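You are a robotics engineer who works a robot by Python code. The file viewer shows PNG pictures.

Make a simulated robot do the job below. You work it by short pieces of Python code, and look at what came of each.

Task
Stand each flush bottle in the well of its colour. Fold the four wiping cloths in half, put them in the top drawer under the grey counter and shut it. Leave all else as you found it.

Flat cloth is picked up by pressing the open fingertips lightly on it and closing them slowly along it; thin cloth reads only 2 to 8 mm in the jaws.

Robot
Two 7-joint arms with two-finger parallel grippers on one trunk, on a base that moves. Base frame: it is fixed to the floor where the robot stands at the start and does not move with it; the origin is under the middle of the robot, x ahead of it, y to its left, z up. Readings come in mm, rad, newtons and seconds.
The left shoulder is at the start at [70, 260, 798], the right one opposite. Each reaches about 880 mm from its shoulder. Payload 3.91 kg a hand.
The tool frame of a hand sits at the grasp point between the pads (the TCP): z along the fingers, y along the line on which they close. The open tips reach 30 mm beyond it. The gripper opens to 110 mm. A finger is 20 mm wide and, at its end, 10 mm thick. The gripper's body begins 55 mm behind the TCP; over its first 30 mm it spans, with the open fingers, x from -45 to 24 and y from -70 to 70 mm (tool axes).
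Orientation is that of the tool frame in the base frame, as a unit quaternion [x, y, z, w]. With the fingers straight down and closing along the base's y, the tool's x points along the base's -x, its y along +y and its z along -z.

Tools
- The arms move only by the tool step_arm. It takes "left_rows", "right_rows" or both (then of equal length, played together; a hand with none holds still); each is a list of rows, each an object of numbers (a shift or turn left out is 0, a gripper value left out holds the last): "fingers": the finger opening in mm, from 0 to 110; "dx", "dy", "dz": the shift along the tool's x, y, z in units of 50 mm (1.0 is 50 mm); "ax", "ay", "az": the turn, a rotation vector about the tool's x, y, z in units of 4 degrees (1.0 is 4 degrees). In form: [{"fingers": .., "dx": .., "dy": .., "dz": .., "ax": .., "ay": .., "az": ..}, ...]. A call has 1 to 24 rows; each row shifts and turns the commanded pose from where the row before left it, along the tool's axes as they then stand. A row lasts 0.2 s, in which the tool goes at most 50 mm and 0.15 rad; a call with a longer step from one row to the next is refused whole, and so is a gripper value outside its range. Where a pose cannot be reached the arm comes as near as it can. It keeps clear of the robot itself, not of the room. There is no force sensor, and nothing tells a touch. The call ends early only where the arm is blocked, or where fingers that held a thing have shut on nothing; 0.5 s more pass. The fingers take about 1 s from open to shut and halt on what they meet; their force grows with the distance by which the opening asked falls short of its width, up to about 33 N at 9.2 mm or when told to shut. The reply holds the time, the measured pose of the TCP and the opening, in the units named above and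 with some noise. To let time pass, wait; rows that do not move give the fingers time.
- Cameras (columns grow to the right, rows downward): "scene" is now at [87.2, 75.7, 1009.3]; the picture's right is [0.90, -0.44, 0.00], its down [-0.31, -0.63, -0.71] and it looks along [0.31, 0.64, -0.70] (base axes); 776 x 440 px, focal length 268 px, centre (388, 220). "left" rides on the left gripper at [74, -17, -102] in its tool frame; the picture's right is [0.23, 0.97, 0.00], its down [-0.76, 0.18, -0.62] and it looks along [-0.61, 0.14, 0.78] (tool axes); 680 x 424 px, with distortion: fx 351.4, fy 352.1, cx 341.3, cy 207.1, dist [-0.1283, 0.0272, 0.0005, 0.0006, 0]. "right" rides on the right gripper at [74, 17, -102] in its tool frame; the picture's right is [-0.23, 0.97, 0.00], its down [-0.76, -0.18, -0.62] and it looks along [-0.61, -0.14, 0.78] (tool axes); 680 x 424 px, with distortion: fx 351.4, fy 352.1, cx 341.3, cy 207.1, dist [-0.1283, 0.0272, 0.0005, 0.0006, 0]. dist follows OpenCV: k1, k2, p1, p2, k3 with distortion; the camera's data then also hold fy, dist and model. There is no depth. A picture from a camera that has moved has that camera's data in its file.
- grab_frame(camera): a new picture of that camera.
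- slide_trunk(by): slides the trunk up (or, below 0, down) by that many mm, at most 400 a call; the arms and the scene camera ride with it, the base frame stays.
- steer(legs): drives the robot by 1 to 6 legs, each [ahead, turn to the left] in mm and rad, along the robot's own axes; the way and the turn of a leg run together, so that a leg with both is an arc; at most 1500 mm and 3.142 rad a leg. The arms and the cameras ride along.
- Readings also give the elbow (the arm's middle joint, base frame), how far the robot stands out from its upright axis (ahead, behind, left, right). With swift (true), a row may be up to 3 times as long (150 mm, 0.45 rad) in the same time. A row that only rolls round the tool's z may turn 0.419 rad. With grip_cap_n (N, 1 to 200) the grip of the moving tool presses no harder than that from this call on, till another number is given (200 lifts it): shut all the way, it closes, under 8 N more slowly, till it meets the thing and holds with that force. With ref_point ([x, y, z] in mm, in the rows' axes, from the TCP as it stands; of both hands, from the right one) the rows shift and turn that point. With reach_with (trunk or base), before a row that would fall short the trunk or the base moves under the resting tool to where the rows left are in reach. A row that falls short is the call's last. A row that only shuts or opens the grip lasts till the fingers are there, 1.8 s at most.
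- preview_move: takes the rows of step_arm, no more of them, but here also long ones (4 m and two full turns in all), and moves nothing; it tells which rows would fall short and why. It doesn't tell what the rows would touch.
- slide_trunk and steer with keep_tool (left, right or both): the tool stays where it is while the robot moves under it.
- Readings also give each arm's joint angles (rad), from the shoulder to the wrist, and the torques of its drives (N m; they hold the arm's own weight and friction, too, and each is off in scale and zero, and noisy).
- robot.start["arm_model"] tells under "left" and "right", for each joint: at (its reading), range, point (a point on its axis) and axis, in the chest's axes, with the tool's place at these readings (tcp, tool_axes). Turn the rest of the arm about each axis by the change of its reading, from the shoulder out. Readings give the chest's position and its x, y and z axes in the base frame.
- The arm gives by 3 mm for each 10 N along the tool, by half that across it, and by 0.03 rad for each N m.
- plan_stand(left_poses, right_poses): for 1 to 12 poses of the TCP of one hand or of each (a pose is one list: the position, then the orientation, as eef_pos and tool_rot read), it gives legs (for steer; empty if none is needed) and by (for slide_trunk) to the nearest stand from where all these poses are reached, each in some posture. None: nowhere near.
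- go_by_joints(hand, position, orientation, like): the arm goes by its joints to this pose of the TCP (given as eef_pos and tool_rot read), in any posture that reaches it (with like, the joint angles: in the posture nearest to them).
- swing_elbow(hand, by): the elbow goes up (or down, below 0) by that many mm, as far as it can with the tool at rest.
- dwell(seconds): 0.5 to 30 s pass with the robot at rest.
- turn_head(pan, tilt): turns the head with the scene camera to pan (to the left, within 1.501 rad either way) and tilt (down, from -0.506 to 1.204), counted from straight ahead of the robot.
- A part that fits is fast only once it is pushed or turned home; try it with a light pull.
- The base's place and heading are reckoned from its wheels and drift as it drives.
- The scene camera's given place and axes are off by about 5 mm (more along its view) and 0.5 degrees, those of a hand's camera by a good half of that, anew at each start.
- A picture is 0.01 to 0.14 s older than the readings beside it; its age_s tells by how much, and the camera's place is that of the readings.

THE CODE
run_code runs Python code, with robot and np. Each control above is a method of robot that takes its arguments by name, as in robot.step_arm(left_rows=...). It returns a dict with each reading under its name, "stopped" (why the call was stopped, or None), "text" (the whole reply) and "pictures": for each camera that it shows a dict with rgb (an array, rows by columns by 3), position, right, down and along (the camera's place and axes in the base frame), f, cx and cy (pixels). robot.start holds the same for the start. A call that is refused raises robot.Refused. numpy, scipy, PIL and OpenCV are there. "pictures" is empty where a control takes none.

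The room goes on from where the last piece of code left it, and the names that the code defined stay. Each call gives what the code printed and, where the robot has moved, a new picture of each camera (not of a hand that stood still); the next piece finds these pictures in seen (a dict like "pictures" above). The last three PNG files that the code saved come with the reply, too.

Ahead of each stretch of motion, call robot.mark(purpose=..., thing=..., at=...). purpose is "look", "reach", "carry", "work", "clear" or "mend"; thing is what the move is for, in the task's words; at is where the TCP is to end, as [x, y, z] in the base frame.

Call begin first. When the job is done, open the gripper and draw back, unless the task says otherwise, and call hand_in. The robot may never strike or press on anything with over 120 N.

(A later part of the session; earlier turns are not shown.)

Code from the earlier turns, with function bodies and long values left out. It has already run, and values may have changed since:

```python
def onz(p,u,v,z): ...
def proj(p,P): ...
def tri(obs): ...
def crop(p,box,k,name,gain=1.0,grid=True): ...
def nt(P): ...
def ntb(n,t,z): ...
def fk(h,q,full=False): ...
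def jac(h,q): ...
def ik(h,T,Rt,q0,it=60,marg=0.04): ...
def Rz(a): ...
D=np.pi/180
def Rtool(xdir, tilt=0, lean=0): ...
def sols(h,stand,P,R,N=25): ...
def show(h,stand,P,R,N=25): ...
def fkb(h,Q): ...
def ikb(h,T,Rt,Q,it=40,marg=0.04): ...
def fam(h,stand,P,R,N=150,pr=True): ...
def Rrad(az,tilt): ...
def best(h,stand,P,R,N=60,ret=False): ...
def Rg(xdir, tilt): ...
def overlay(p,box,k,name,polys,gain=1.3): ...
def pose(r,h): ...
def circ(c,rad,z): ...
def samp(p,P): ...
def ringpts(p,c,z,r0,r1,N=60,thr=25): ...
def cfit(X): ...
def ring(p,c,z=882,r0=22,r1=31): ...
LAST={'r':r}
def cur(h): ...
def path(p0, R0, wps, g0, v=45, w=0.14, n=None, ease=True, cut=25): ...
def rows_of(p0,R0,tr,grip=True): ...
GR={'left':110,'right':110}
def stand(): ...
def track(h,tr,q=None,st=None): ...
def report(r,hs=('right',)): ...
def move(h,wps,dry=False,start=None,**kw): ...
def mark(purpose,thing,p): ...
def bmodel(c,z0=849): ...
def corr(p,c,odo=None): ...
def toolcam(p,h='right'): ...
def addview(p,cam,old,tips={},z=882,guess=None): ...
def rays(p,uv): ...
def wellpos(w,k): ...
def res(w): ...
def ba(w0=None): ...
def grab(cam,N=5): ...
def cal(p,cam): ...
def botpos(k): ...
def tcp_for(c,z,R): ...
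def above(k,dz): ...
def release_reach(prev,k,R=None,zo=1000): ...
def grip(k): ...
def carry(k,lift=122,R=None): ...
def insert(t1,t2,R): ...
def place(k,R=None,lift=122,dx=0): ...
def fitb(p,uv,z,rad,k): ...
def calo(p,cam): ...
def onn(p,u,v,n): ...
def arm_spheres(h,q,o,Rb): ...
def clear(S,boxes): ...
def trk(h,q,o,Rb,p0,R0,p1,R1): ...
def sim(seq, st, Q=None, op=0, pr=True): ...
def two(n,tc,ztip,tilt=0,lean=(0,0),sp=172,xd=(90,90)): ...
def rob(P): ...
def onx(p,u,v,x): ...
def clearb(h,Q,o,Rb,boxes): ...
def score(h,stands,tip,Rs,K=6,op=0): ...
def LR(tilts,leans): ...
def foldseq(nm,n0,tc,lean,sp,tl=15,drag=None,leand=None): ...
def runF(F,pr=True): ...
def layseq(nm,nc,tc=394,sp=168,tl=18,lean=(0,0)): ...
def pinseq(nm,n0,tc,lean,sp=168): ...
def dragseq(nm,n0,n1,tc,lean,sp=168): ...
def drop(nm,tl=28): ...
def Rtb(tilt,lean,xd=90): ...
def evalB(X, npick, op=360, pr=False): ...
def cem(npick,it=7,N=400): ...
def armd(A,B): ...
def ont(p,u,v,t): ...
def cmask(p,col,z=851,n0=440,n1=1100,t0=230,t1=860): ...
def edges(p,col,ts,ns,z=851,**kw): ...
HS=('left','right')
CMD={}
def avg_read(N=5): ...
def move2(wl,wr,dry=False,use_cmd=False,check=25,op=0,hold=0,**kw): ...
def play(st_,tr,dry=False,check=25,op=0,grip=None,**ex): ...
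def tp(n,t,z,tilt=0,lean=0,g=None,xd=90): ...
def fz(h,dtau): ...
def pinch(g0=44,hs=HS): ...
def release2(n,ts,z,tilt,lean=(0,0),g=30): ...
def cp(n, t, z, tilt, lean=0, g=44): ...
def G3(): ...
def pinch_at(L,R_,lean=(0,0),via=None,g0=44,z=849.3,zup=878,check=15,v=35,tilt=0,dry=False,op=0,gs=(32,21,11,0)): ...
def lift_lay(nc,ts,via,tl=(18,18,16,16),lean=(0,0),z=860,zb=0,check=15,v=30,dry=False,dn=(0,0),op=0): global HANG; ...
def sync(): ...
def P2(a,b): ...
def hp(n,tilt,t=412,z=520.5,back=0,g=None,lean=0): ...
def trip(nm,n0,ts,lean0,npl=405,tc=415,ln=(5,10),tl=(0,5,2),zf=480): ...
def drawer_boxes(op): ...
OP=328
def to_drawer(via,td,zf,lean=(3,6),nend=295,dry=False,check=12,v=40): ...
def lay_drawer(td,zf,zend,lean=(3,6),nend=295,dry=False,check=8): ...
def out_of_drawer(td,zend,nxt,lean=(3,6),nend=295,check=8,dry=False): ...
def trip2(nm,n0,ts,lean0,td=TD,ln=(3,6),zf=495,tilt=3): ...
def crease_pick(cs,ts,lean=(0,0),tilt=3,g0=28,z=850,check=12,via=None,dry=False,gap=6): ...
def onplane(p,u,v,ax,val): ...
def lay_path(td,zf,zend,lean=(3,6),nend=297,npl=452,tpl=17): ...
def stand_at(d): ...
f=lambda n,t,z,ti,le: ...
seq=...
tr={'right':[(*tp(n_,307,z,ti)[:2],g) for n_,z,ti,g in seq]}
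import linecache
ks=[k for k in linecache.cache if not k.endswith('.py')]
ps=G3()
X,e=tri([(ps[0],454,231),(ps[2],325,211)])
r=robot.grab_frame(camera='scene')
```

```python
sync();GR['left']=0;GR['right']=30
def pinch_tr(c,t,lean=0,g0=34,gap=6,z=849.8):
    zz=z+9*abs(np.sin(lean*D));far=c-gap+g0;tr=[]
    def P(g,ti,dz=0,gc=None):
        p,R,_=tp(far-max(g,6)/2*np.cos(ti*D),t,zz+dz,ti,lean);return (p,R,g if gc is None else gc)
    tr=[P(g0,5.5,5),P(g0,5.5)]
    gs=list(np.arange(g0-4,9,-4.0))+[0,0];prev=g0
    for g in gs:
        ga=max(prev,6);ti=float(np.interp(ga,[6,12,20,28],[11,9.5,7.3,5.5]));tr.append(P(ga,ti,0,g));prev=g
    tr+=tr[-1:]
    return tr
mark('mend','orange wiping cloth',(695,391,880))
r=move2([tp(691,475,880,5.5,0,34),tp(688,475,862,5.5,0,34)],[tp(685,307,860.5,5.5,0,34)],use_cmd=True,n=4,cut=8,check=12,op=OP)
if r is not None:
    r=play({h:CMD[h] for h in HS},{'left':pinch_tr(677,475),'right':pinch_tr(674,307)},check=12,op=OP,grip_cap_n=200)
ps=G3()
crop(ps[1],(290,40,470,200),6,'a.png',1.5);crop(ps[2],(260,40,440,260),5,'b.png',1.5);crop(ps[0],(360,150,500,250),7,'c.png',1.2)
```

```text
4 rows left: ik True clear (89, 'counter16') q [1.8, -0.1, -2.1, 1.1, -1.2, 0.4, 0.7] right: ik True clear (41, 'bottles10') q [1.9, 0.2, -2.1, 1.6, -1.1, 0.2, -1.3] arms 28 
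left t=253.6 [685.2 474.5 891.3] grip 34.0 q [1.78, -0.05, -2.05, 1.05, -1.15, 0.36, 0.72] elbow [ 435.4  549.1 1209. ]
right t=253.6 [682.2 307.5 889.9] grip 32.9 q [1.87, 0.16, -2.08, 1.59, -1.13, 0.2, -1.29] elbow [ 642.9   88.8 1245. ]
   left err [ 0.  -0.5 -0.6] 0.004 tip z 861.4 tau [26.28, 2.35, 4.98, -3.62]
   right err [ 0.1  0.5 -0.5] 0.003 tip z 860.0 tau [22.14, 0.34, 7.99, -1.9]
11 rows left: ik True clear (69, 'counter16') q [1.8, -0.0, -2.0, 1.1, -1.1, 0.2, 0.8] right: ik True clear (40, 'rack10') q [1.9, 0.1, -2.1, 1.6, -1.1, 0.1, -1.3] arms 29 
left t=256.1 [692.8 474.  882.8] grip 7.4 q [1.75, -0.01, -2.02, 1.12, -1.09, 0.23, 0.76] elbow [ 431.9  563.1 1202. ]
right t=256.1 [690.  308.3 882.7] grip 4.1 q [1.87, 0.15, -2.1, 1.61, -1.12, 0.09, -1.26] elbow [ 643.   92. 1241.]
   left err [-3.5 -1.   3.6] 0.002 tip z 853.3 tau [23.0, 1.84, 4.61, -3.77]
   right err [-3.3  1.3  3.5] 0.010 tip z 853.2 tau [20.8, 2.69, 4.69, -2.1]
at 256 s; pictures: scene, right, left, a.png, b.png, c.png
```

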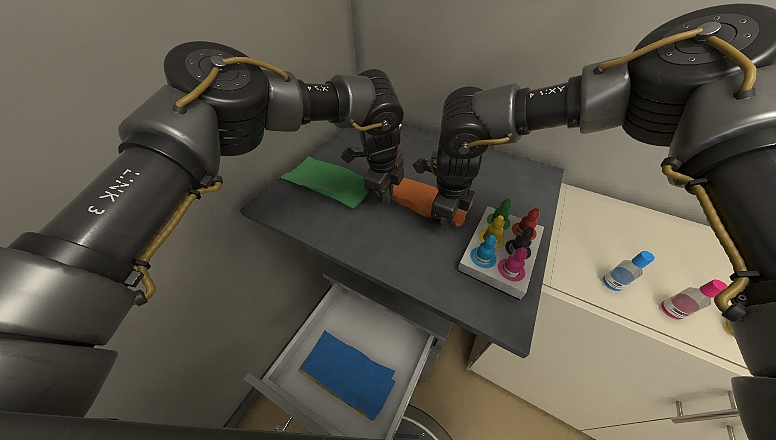

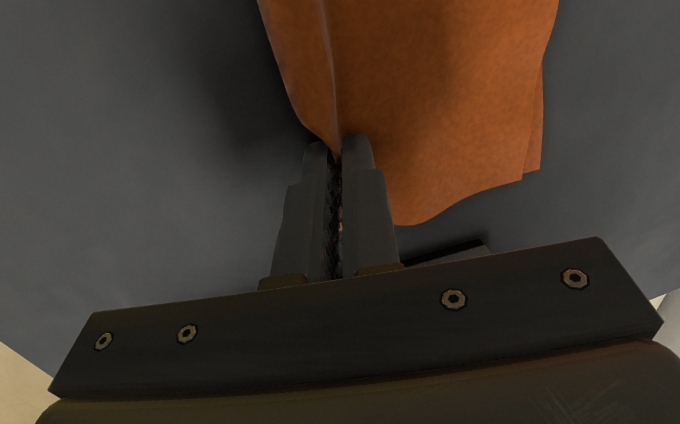

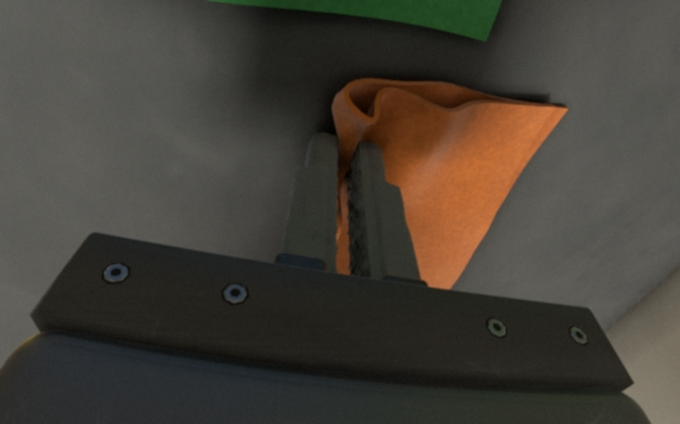

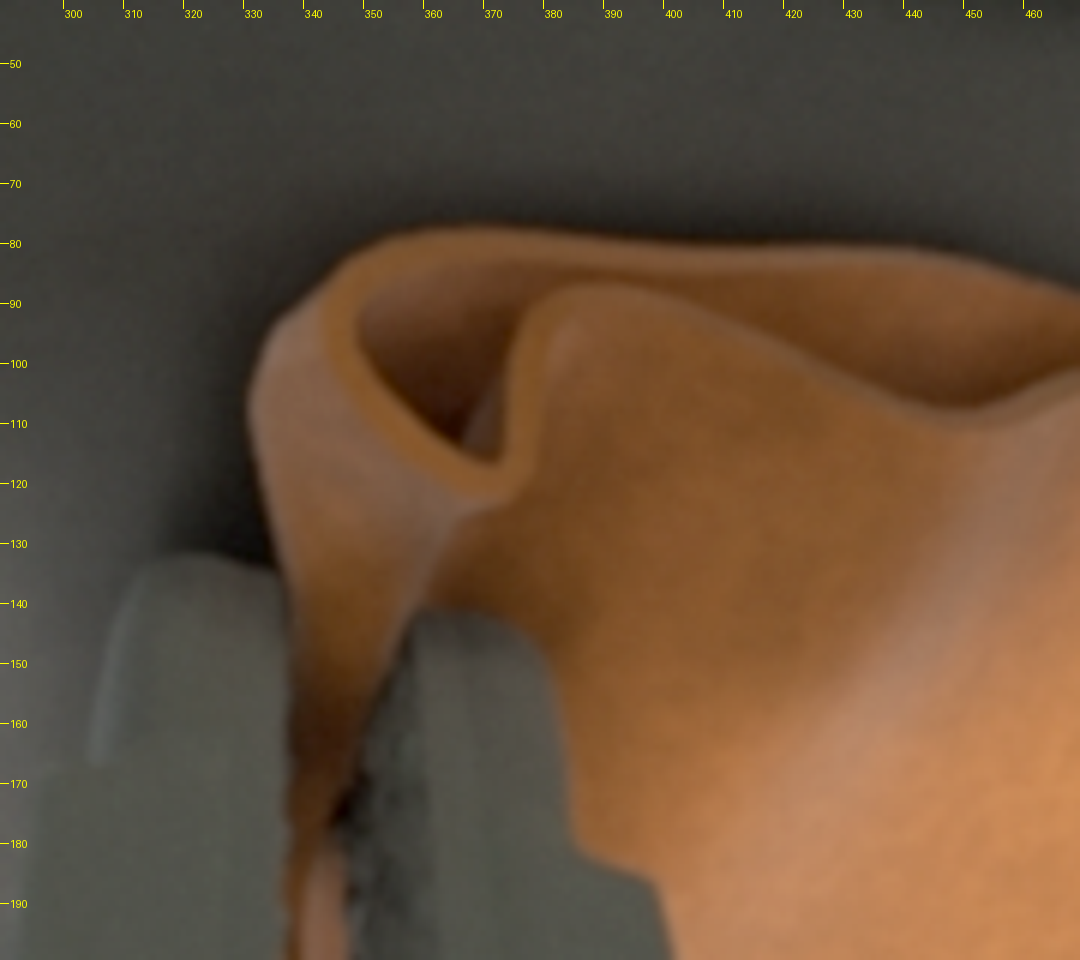

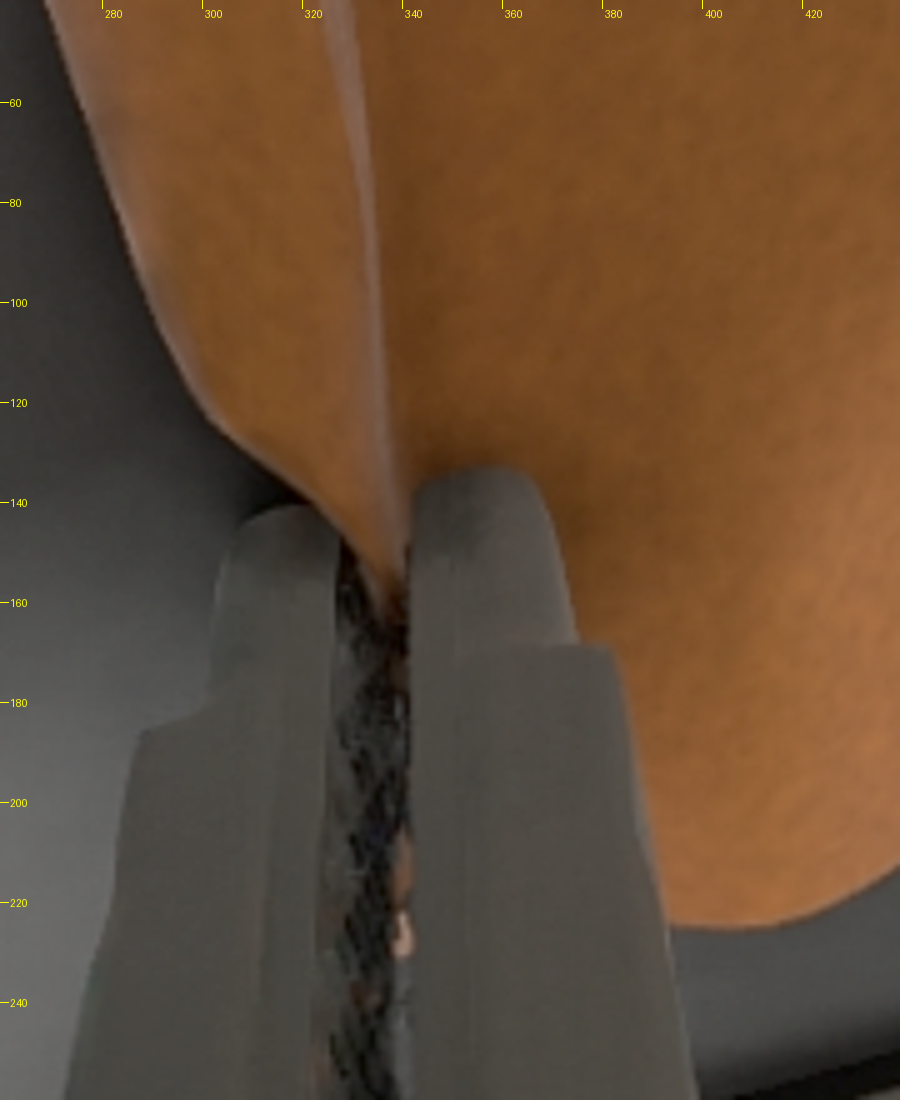

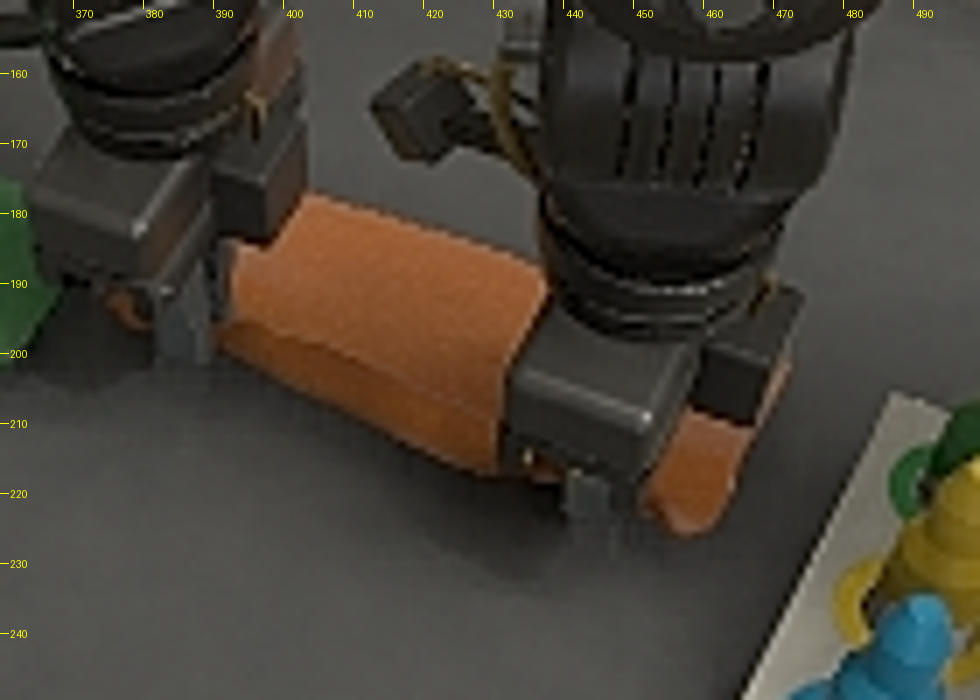

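```python
mark('carry','orange wiping cloth',(705,391,1015))
tr={}
for h,n0,t0 in(('left',702,475),('right',699,307)):
    tr[h]=[(*tp(n0+dn,t0,z,ti)[:2],0) for dn,z,ti in((-1,854,11),(-1,862,11),(2,878,11),(7,902,12),(11,930,13),(10,958,14),(6,978,15),(3,985,15))]
r=play({h:CMD[h] for h in HS},tr,check=12,op=OP)
ps=G3()
crop(ps[0],(350,120,510,250),7,'c.png',1.3)
```

```text
8 rows left: ik True clear (73, 'counter10') q [2.0, 0.0, -1.9, 1.2, -1.2, 0.3, 0.8] right: ik True clear (41, 'bottles10') q [2.1, 0.2, -2.0, 1.6, -1.3, 0.3, -1.3] arms 29 
left t=258.2 [ 697.8  475.1 1013.9] grip 4.4 q [1.97, 0.03, -1.95, 1.18, -1.18, 0.34, 0.78] elbow [ 406.7  566.9 1285. ]
right t=258.2 [ 694.1  307.  1013.8] grip 4.1 q [2.13, 0.14, -2.06, 1.66, -1.23, 0.27, -1.25] elbow [ 608.2   77.9 1335. ]
   left err [ 0.6  0.1 -0.1] 0.005 tip z 984.9 tau [25.34, 3.5, 4.59, -4.79]
   right err [-0.1  0.  -0.2] 0.002 tip z 984.8 tau [21.21, 1.18, 6.8, -2.97]
at 259 s; pictures: scene, right, left, c.png
```

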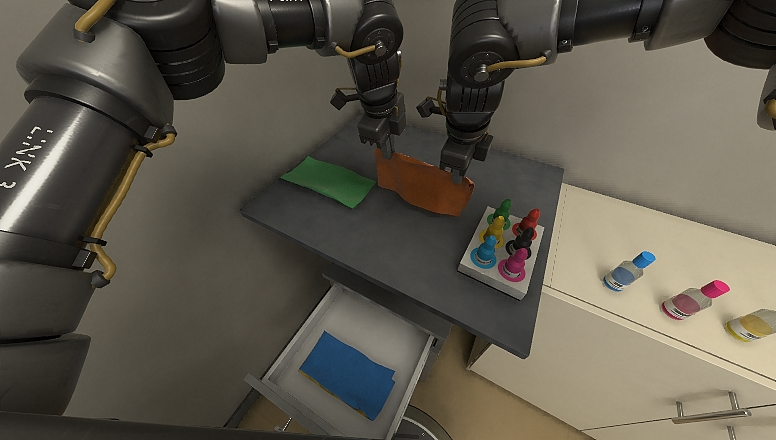

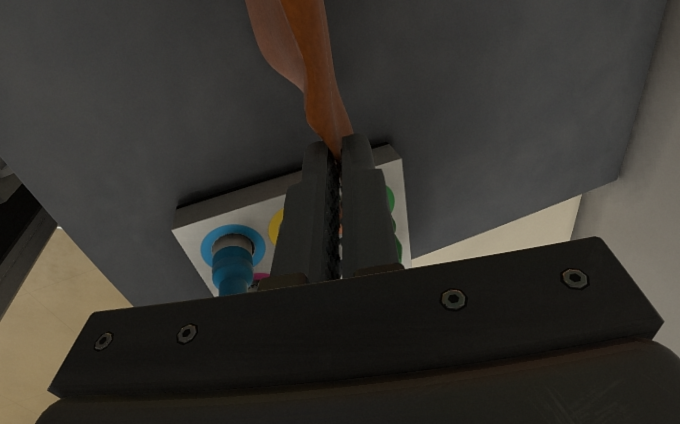

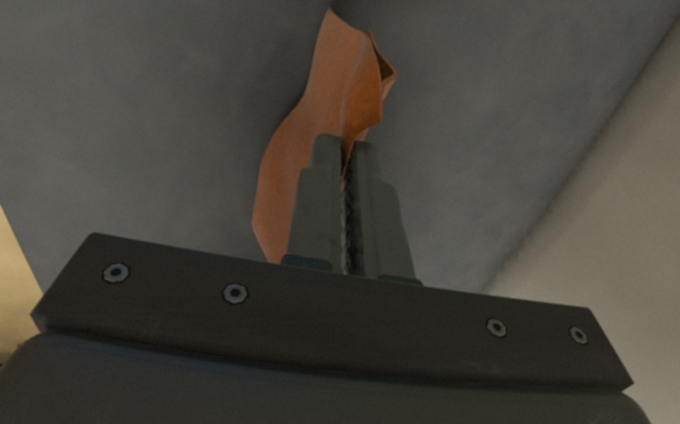

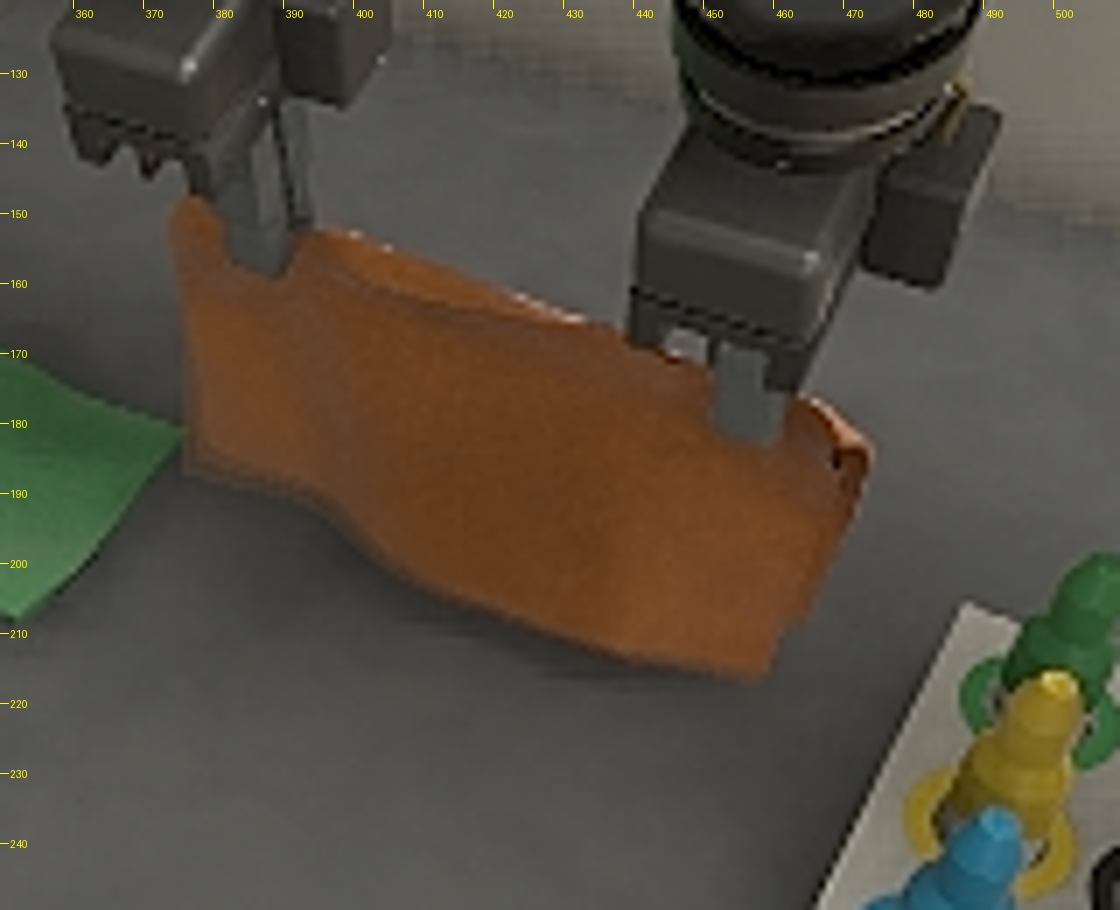

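```python
crop(ps[1],(240,0,440,280),4,'a.png',1.5);crop(ps[2],(220,0,420,240),4,'b.png',1.8)
X,e=tri([(ps[0],376,187),(ps[1],331,8)]);print('L near',nt(X),e)
X,e=tri([(ps[0],376,147.5),(ps[1],382,121)]);print('L top',nt(X),e)
for nm,u,v in[('Rnear',459,217),('Rfar',465,208),('Rtop',474,184),('mid',437,213),('mid2',405,201)]:
    print(nm,[np.round(nt(onz(ps[0],u,v,z))).tolist() for z in(853,868,883,898,990)])
for nm,u,v in[('Lnear',331,8),('L2',372,33),('L3',396,76)]:
    print(nm,[np.round(nt(onz(ps[1],u,v,z))).tolist() for z in(853,868,883,898,950)])
```

```text
L near [720.3 518.2 857.9] [4.2, 4.2]
L top [707.4 505.5 998.8] [5.5, 5.5]
Rnear [[722.0, 284.0, 853.0], [708.0, 282.0, 868.0], [694.0, 280.0, 883.0], [679.0, 279.0, 898.0], [591.0, 269.0, 990.0]]
Rfar [[760.0, 280.0, 853.0], [744.0, 278.0, 868.0], [729.0, 277.0, 883.0], [713.0, 275.0, 898.0], [618.0, 266.0, 990.0]]
Rtop [[863.0, 286.0, 853.0], [844.0, 284.0, 868.0], [826.0, 283.0, 883.0], [807.0, 281.0, 898.0], [693.0, 271.0, 990.0]]
mid [[709.0, 337.0, 853.0], [695.0, 334.0, 868.0], [681.0, 331.0, 883.0], [667.0, 328.0, 898.0], [581.0, 308.0, 990.0]]
mid2 [[709.0, 428.0, 853.0], [695.0, 422.0, 868.0], [681.0, 416.0, 883.0], [667.0, 410.0, 898.0], [581.0, 374.0, 990.0]]
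Lnear [[725.0, 515.0, 853.0], [721.0, 517.0, 868.0], [717.0, 519.0, 883.0], [713.0, 521.0, 898.0], [699.0, 529.0, 950.0]]
L2 [[759.0, 503.0, 853.0], [753.0, 506.0, 868.0], [747.0, 509.0, 883.0], [741.0, 512.0, 898.0], [720.0, 522.0, 950.0]]
L3 [[789.0, 475.0, 853.0], [781.0, 479.0, 868.0], [773.0, 484.0, 883.0], [765.0, 488.0, 898.0], [738.0, 504.0, 950.0]]
at 259 s; pictures: a.png, b.png
```

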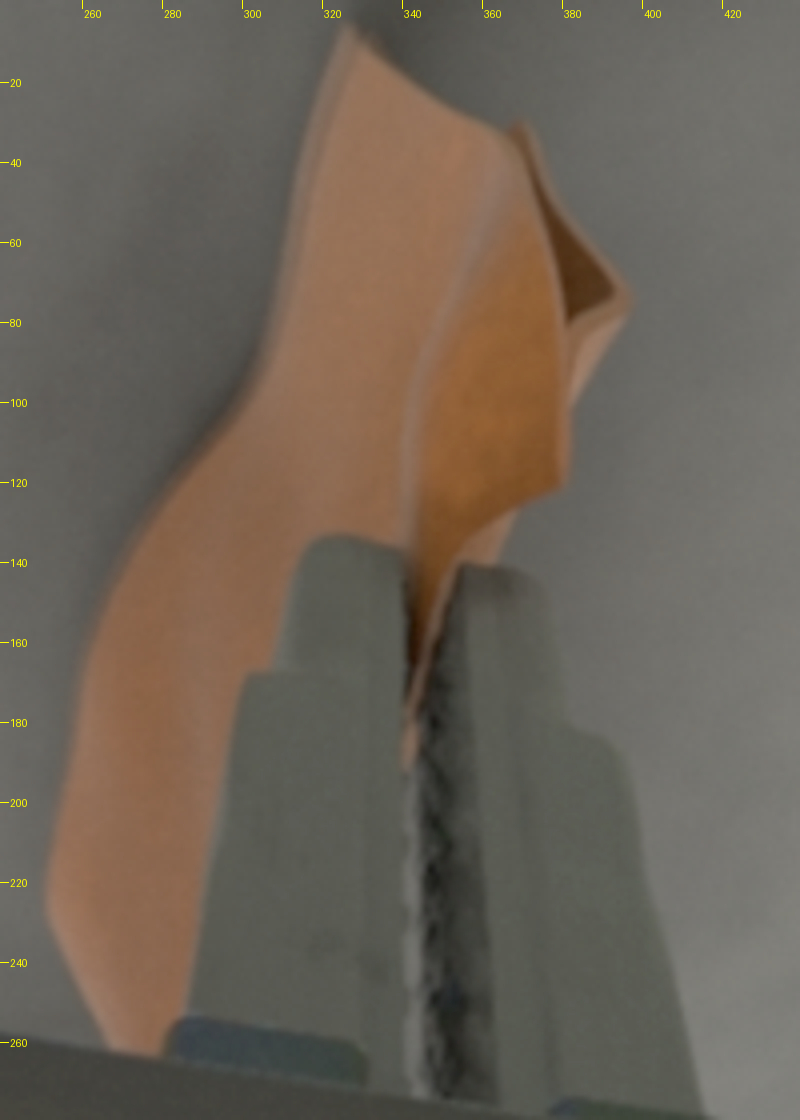

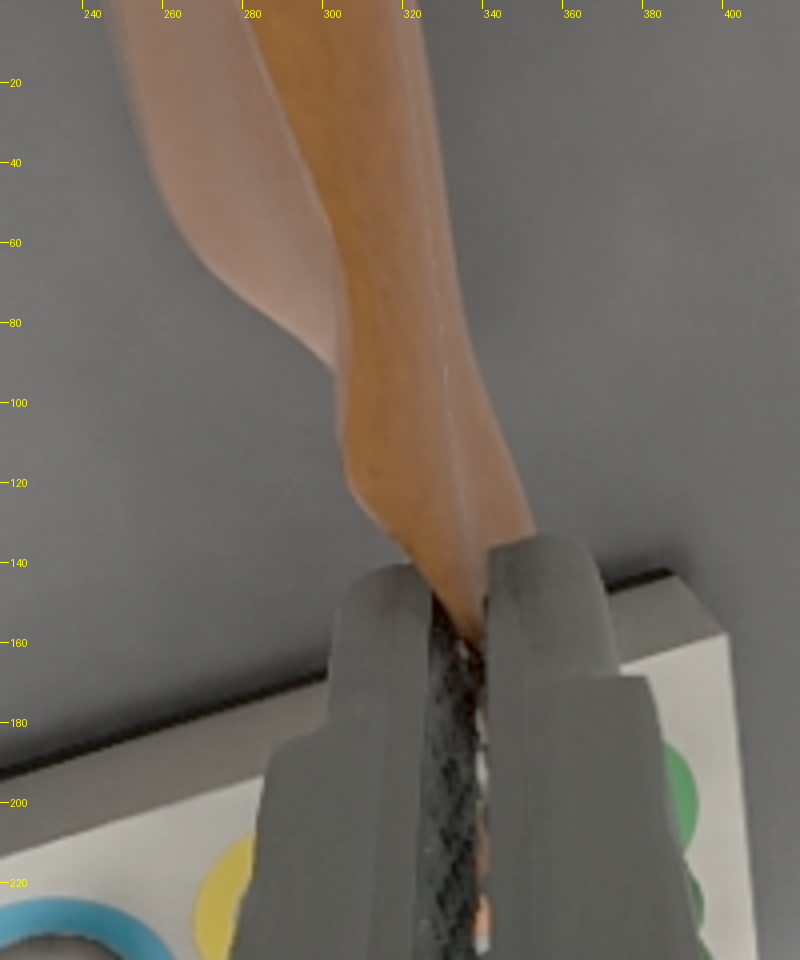

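```python
wl=[tp(670,480,1003,13,0),tp(474,537,1003,2,2)]
wr=[tp(668,312,1003,13,0),tp(474,369,1003,2,4)]
mark('carry','orange wiping cloth',(383,411,1033))
r=move2(wl,wr,use_cmd=True,v=38,cut=20,check=12,op=OP)
if r is not None:
    r=robot.steer(legs=[[-100,0]]);report(r,HS);sync()
    s=stand();print(s[0],np.degrees(np.arctan2(s[1][1,0],s[1][0,0])))
    ps=G3()
    crop(ps[0],(260,170,440,320),7,'c.png',1.4)
```

```text
8 rows left: ik True clear (39, 'lwall4') q [2.1, 0.5, -1.8, 2.0, -1.4, 0.4, 1.1] right: ik True clear (110, 'bottles10') q [2.1, -0.0, -1.7, 1.9, -1.2, 0.4, -0.7] arms 29 
left t=261.4 [ 473.4  536.  1033. ] grip 4.4 q [2.21, 0.45, -1.96, 2.04, -1.25, 0.42, 1.11] elbow [ 285.1  683.9 1348. ]
right t=261.4 [ 473.1  367.1 1032.7] grip 4.1 q [2.19, -0.03, -1.75, 1.94, -1.12, 0.42, -0.66] elbow [ 562.7  134.6 1361. ]
   left err [0.4 0.  0. ] 0.004 tip z 1003.0 tau [19.04, -0.56, 5.34, -4.35]
   right err [ 0.2  0.2 -0.2] 0.005 tip z 1002.8 tau [16.19, 4.81, 7.26, -3.05]
left t=262.7 [ 384.3  494.5 1030.9] grip 4.4 q [2.2, 0.45, -1.96, 2.04, -1.25, 0.42, 1.11] elbow [ 193.9  640.1 1347. ]
right t=262.7 [ 384.2  325.7 1031.4] grip 4.1 q [2.19, -0.03, -1.76, 1.94, -1.12, 0.42, -0.66] elbow [ 470.6   91.2 1361. ]
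[  36.3  129.1 1147.4] 24.933150595788895
at 264 s; pictures: scene, right, left, c.png
```

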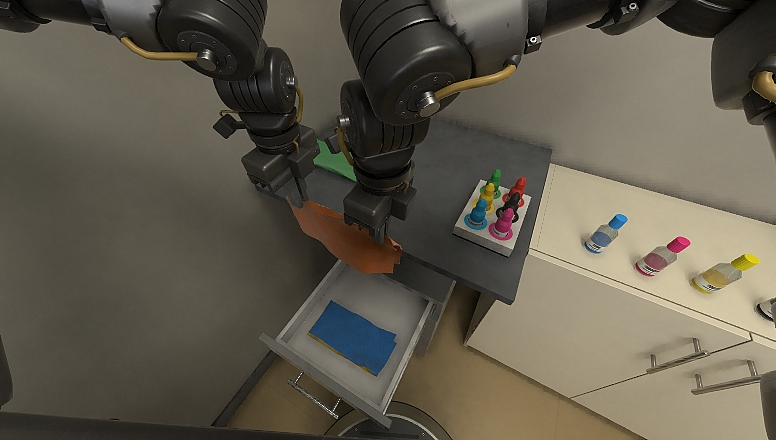

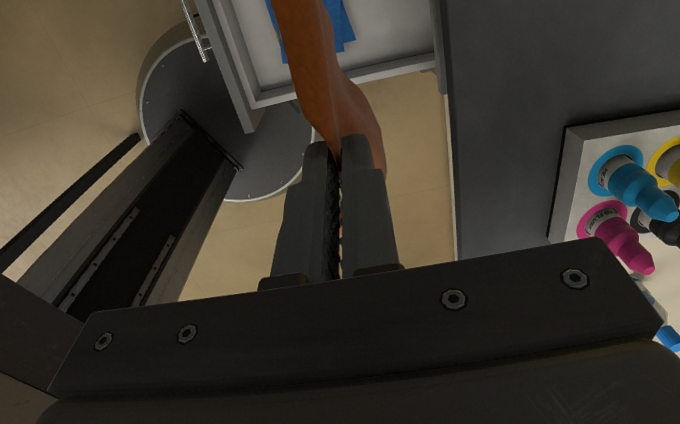

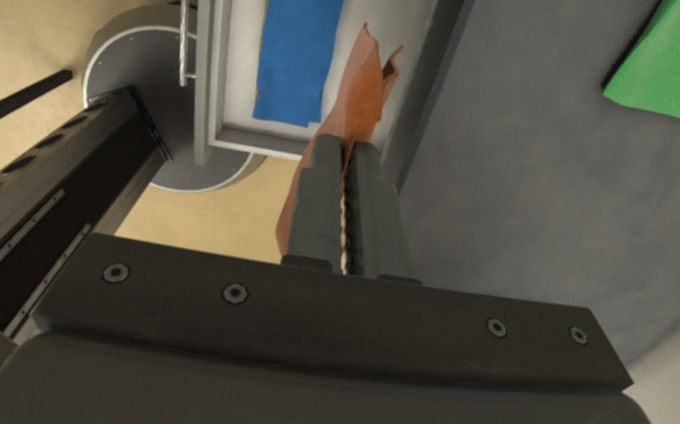

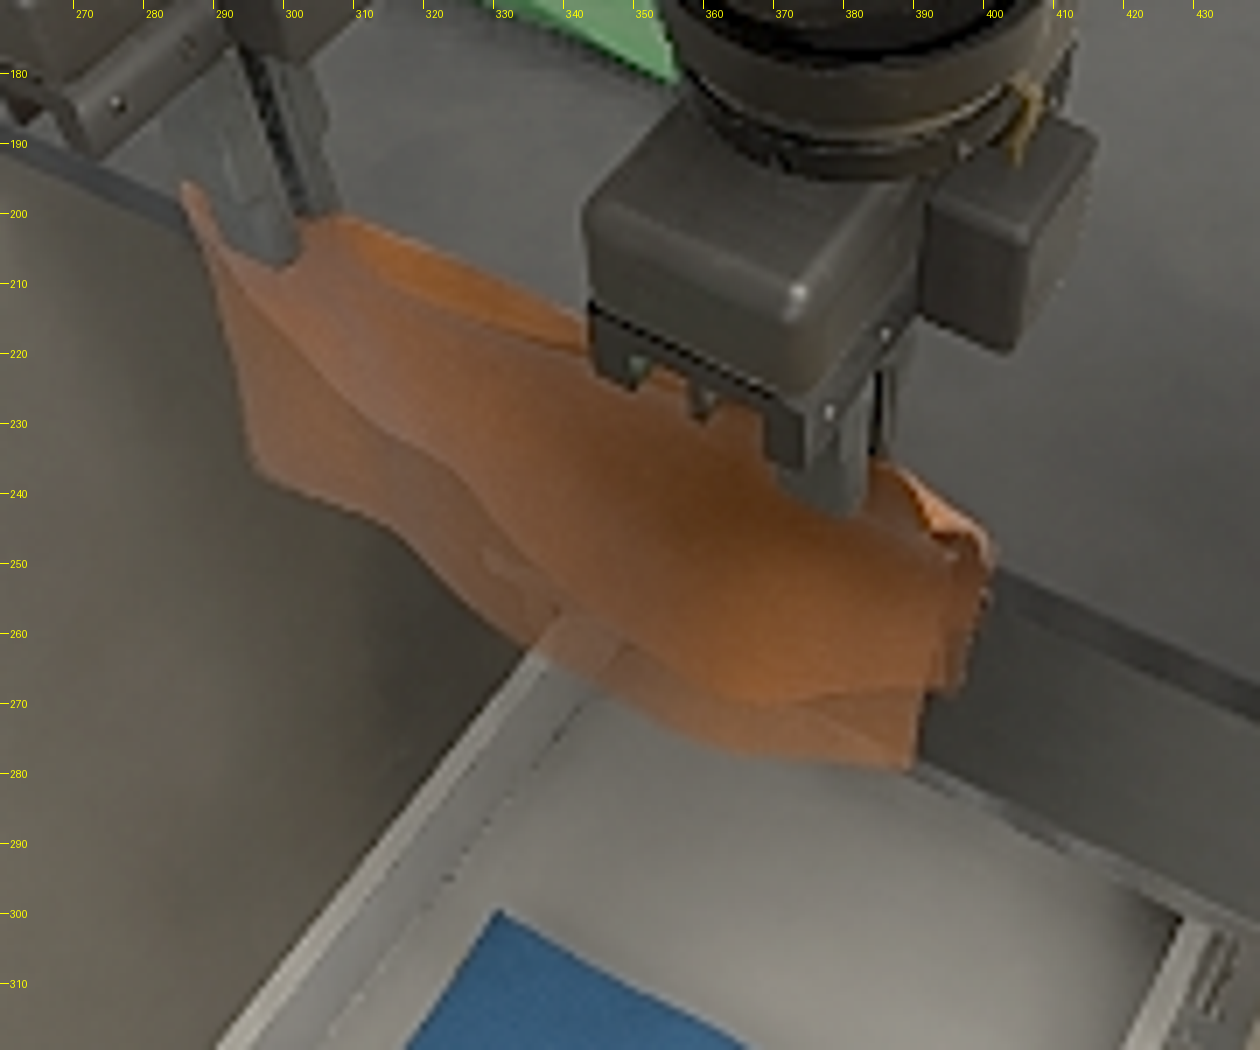

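```python
crop(ps[1],(300,0,440,180),6,'a.png',1.4)
X,e=tri([(ps[0],296,237),(ps[1],365,22)]);print('L near',nt(X),e)
X,e=tri([(ps[0],286,195.5),(ps[1],382,117)]);print('L top',nt(X),e)
for h in HS: print(h,cur(h)[0]+30*cur(h)[1][:,2])
for nm,u,v in[('Rnear',389.5,279.5),('Rfar',396,268),('Rtop',401,249),('mid',365,277),('mid2',335,262),('mid3',315,245)]:
    print(nm,[np.round(nt(onz(ps[0],u,v,z))).tolist() for z in(860,875,890,905,1000)])
for nm,u,v in[('Lnear',365,22),('L2',403,45)]:
    print(nm,[np.round(nt(onz(ps[1],u,v,z))).tolist() for z in(860,875,890,905,920)])
```

```text
L near [387.3 539.5 876. ] [10.5, 10.5]
L top [ 386.8  523.2 1011.3] [7.3, 7.3]
left [ 385.2  495.5 1000.9]
right [ 385.2  327.8 1001.5]
Rnear [[390.0, 311.0, 860.0], [383.0, 307.0, 875.0], [375.0, 303.0, 890.0], [368.0, 300.0, 905.0], [322.0, 276.0, 1000.0]]
Rfar [[420.0, 311.0, 860.0], [412.0, 308.0, 875.0], [404.0, 304.0, 890.0], [396.0, 300.0, 905.0], [344.0, 276.0, 1000.0]]
Rtop [[469.0, 324.0, 860.0], [460.0, 320.0, 875.0], [450.0, 315.0, 890.0], [440.0, 311.0, 905.0], [379.0, 285.0, 1000.0]]
mid [[371.0, 358.0, 860.0], [364.0, 353.0, 875.0], [358.0, 348.0, 890.0], [351.0, 343.0, 905.0], [308.0, 310.0, 1000.0]]
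mid2 [[372.0, 434.0, 860.0], [365.0, 427.0, 875.0], [358.0, 419.0, 890.0], [351.0, 412.0, 905.0], [308.0, 364.0, 1000.0]]
mid3 [[387.0, 501.0, 860.0], [380.0, 491.0, 875.0], [373.0, 482.0, 890.0], [365.0, 472.0, 905.0], [320.0, 412.0, 1000.0]]
Lnear [[399.0, 534.0, 860.0], [397.0, 535.0, 875.0], [395.0, 537.0, 890.0], [393.0, 539.0, 905.0], [391.0, 541.0, 920.0]]
L2 [[432.0, 524.0, 860.0], [428.0, 527.0, 875.0], [424.0, 529.0, 890.0], [420.0, 531.0, 905.0], [417.0, 533.0, 920.0]]
at 264 s; pictures: a.png
```

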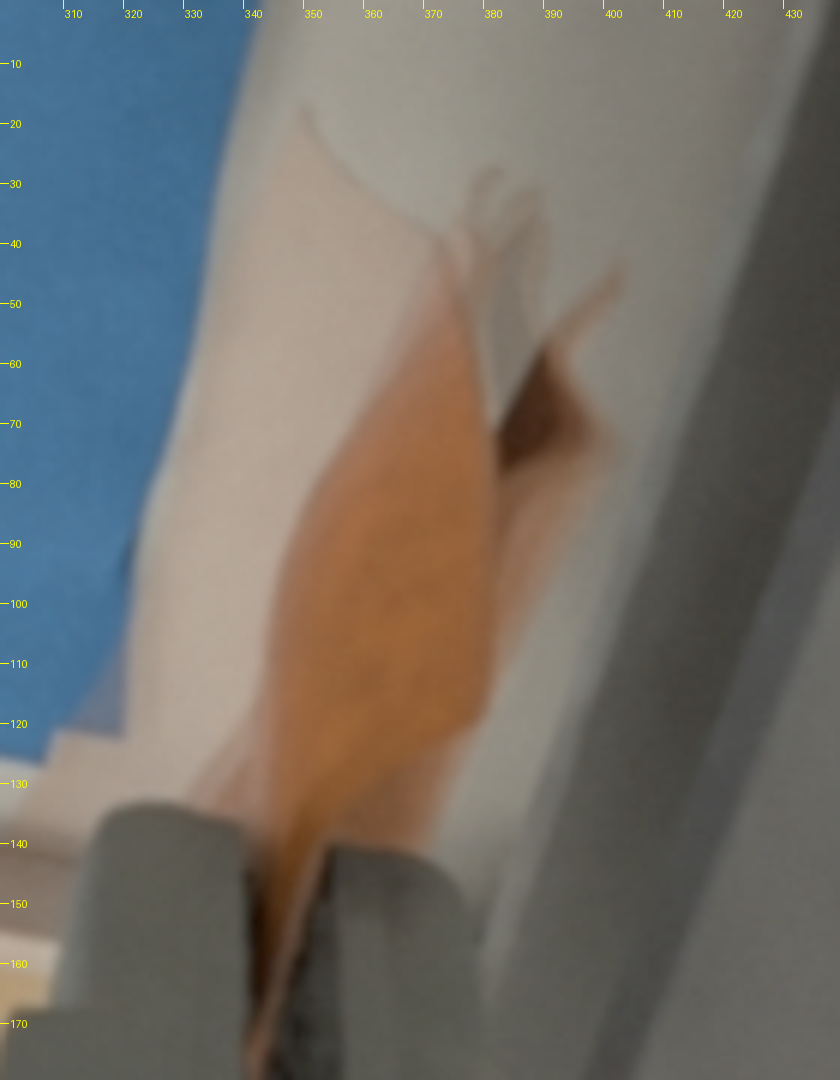

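```python
td=(496,328);zf=494;ln=(3,6)
A=[[tp(380,td[i],zf+380,0,ln[i]),tp(386,td[i],zf+240,6,ln[i]),tp(414,td[i],zf+160,10,ln[i]),tp(418,td[i],zf+137,10,ln[i])] for i in(0,1)]
r=move2(A[0],A[1],use_cmd=True,v=38,cut=25,check=12,op=OP)
if r is not None:
    tr={h:[(*tp(n_,td[i],zf+dz,ti,ln[i])[:2],0) for n_,dz,ti in((414,130,10),(400,124,9),(384,119,8),(374,114,7),(376,109,7),(384,105,7),(389,103,7))] for i,h in enumerate(HS)}
    r=play({h:CMD[h] for h in HS},tr,check=8,op=OP)
ps=G3()
crop(ps[1],(240,0,480,220),5,'a.png',1.6);crop(ps[2],(220,0,480,260),4,'b.png',1.8);crop(ps[0],(290,260,430,380),8,'c.png',1.4)
```

```text
11 rows left: ik True clear (17, 'counter21') q [1.4, 0.3, -2.2, 1.7, -0.8, -0.4, 0.8] right: ik True clear (17, 'counter21') q [1.4, -0.2, -2.3, 1.6, -0.9, -0.3, -0.9] arms 33 
left t=268.7 [411.1 493.  662.1] grip 4.4 q [1.39, 0.35, -2.16, 1.66, -0.85, -0.38, 0.83] elbow [ 264.7  639.1 1067. ]
right t=268.7 [410.8 323.7 661.7] grip 4.1 q [1.35, -0.15, -2.16, 1.56, -1.03, -0.42, -0.98] elbow [ 495.   147.3 1050. ]
   left err [-1.7 -1.4  1.6] 0.003 tip z 632.6 tau [22.36, 1.78, 5.24, 0.28]
   right err [-2.  -1.2  1.3] 0.006 tip z 632.3 tau [19.05, -2.17, 7.37, 1.54]
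7 rows left: ik True clear (39, 'counter8') q [1.3, 0.4, -2.2, 1.6, -0.8, -0.4, 0.8] right: ik True clear (39, 'counter8') q [1.3, -0.2, -2.2, 1.5, -1.0, -0.4, -1.0] arms 33 
left t=270.8 [382.9 493.2 628.6] grip 4.4 q [1.32, 0.36, -2.18, 1.64, -0.84, -0.41, 0.8] elbow [ 256.8  637.7 1041. ]
right t=270.8 [383.4 323.9 627.8] grip 4.1 q [1.23, -0.15, -2.12, 1.49, -1.01, -0.46, -1.06] elbow [ 484.1  140.6 1010. ]
   left err [-2.5 -1.3  1.9] 0.008 tip z 598.9 tau [21.61, 1.91, 5.1, 0.73]
   right err [-1.9 -1.   1.2] 0.006 tip z 598.2 tau [18.19, -2.88, 7.26, 2.07]
at 271 s; pictures: scene, right, left, a.png, b.png, c.png
```

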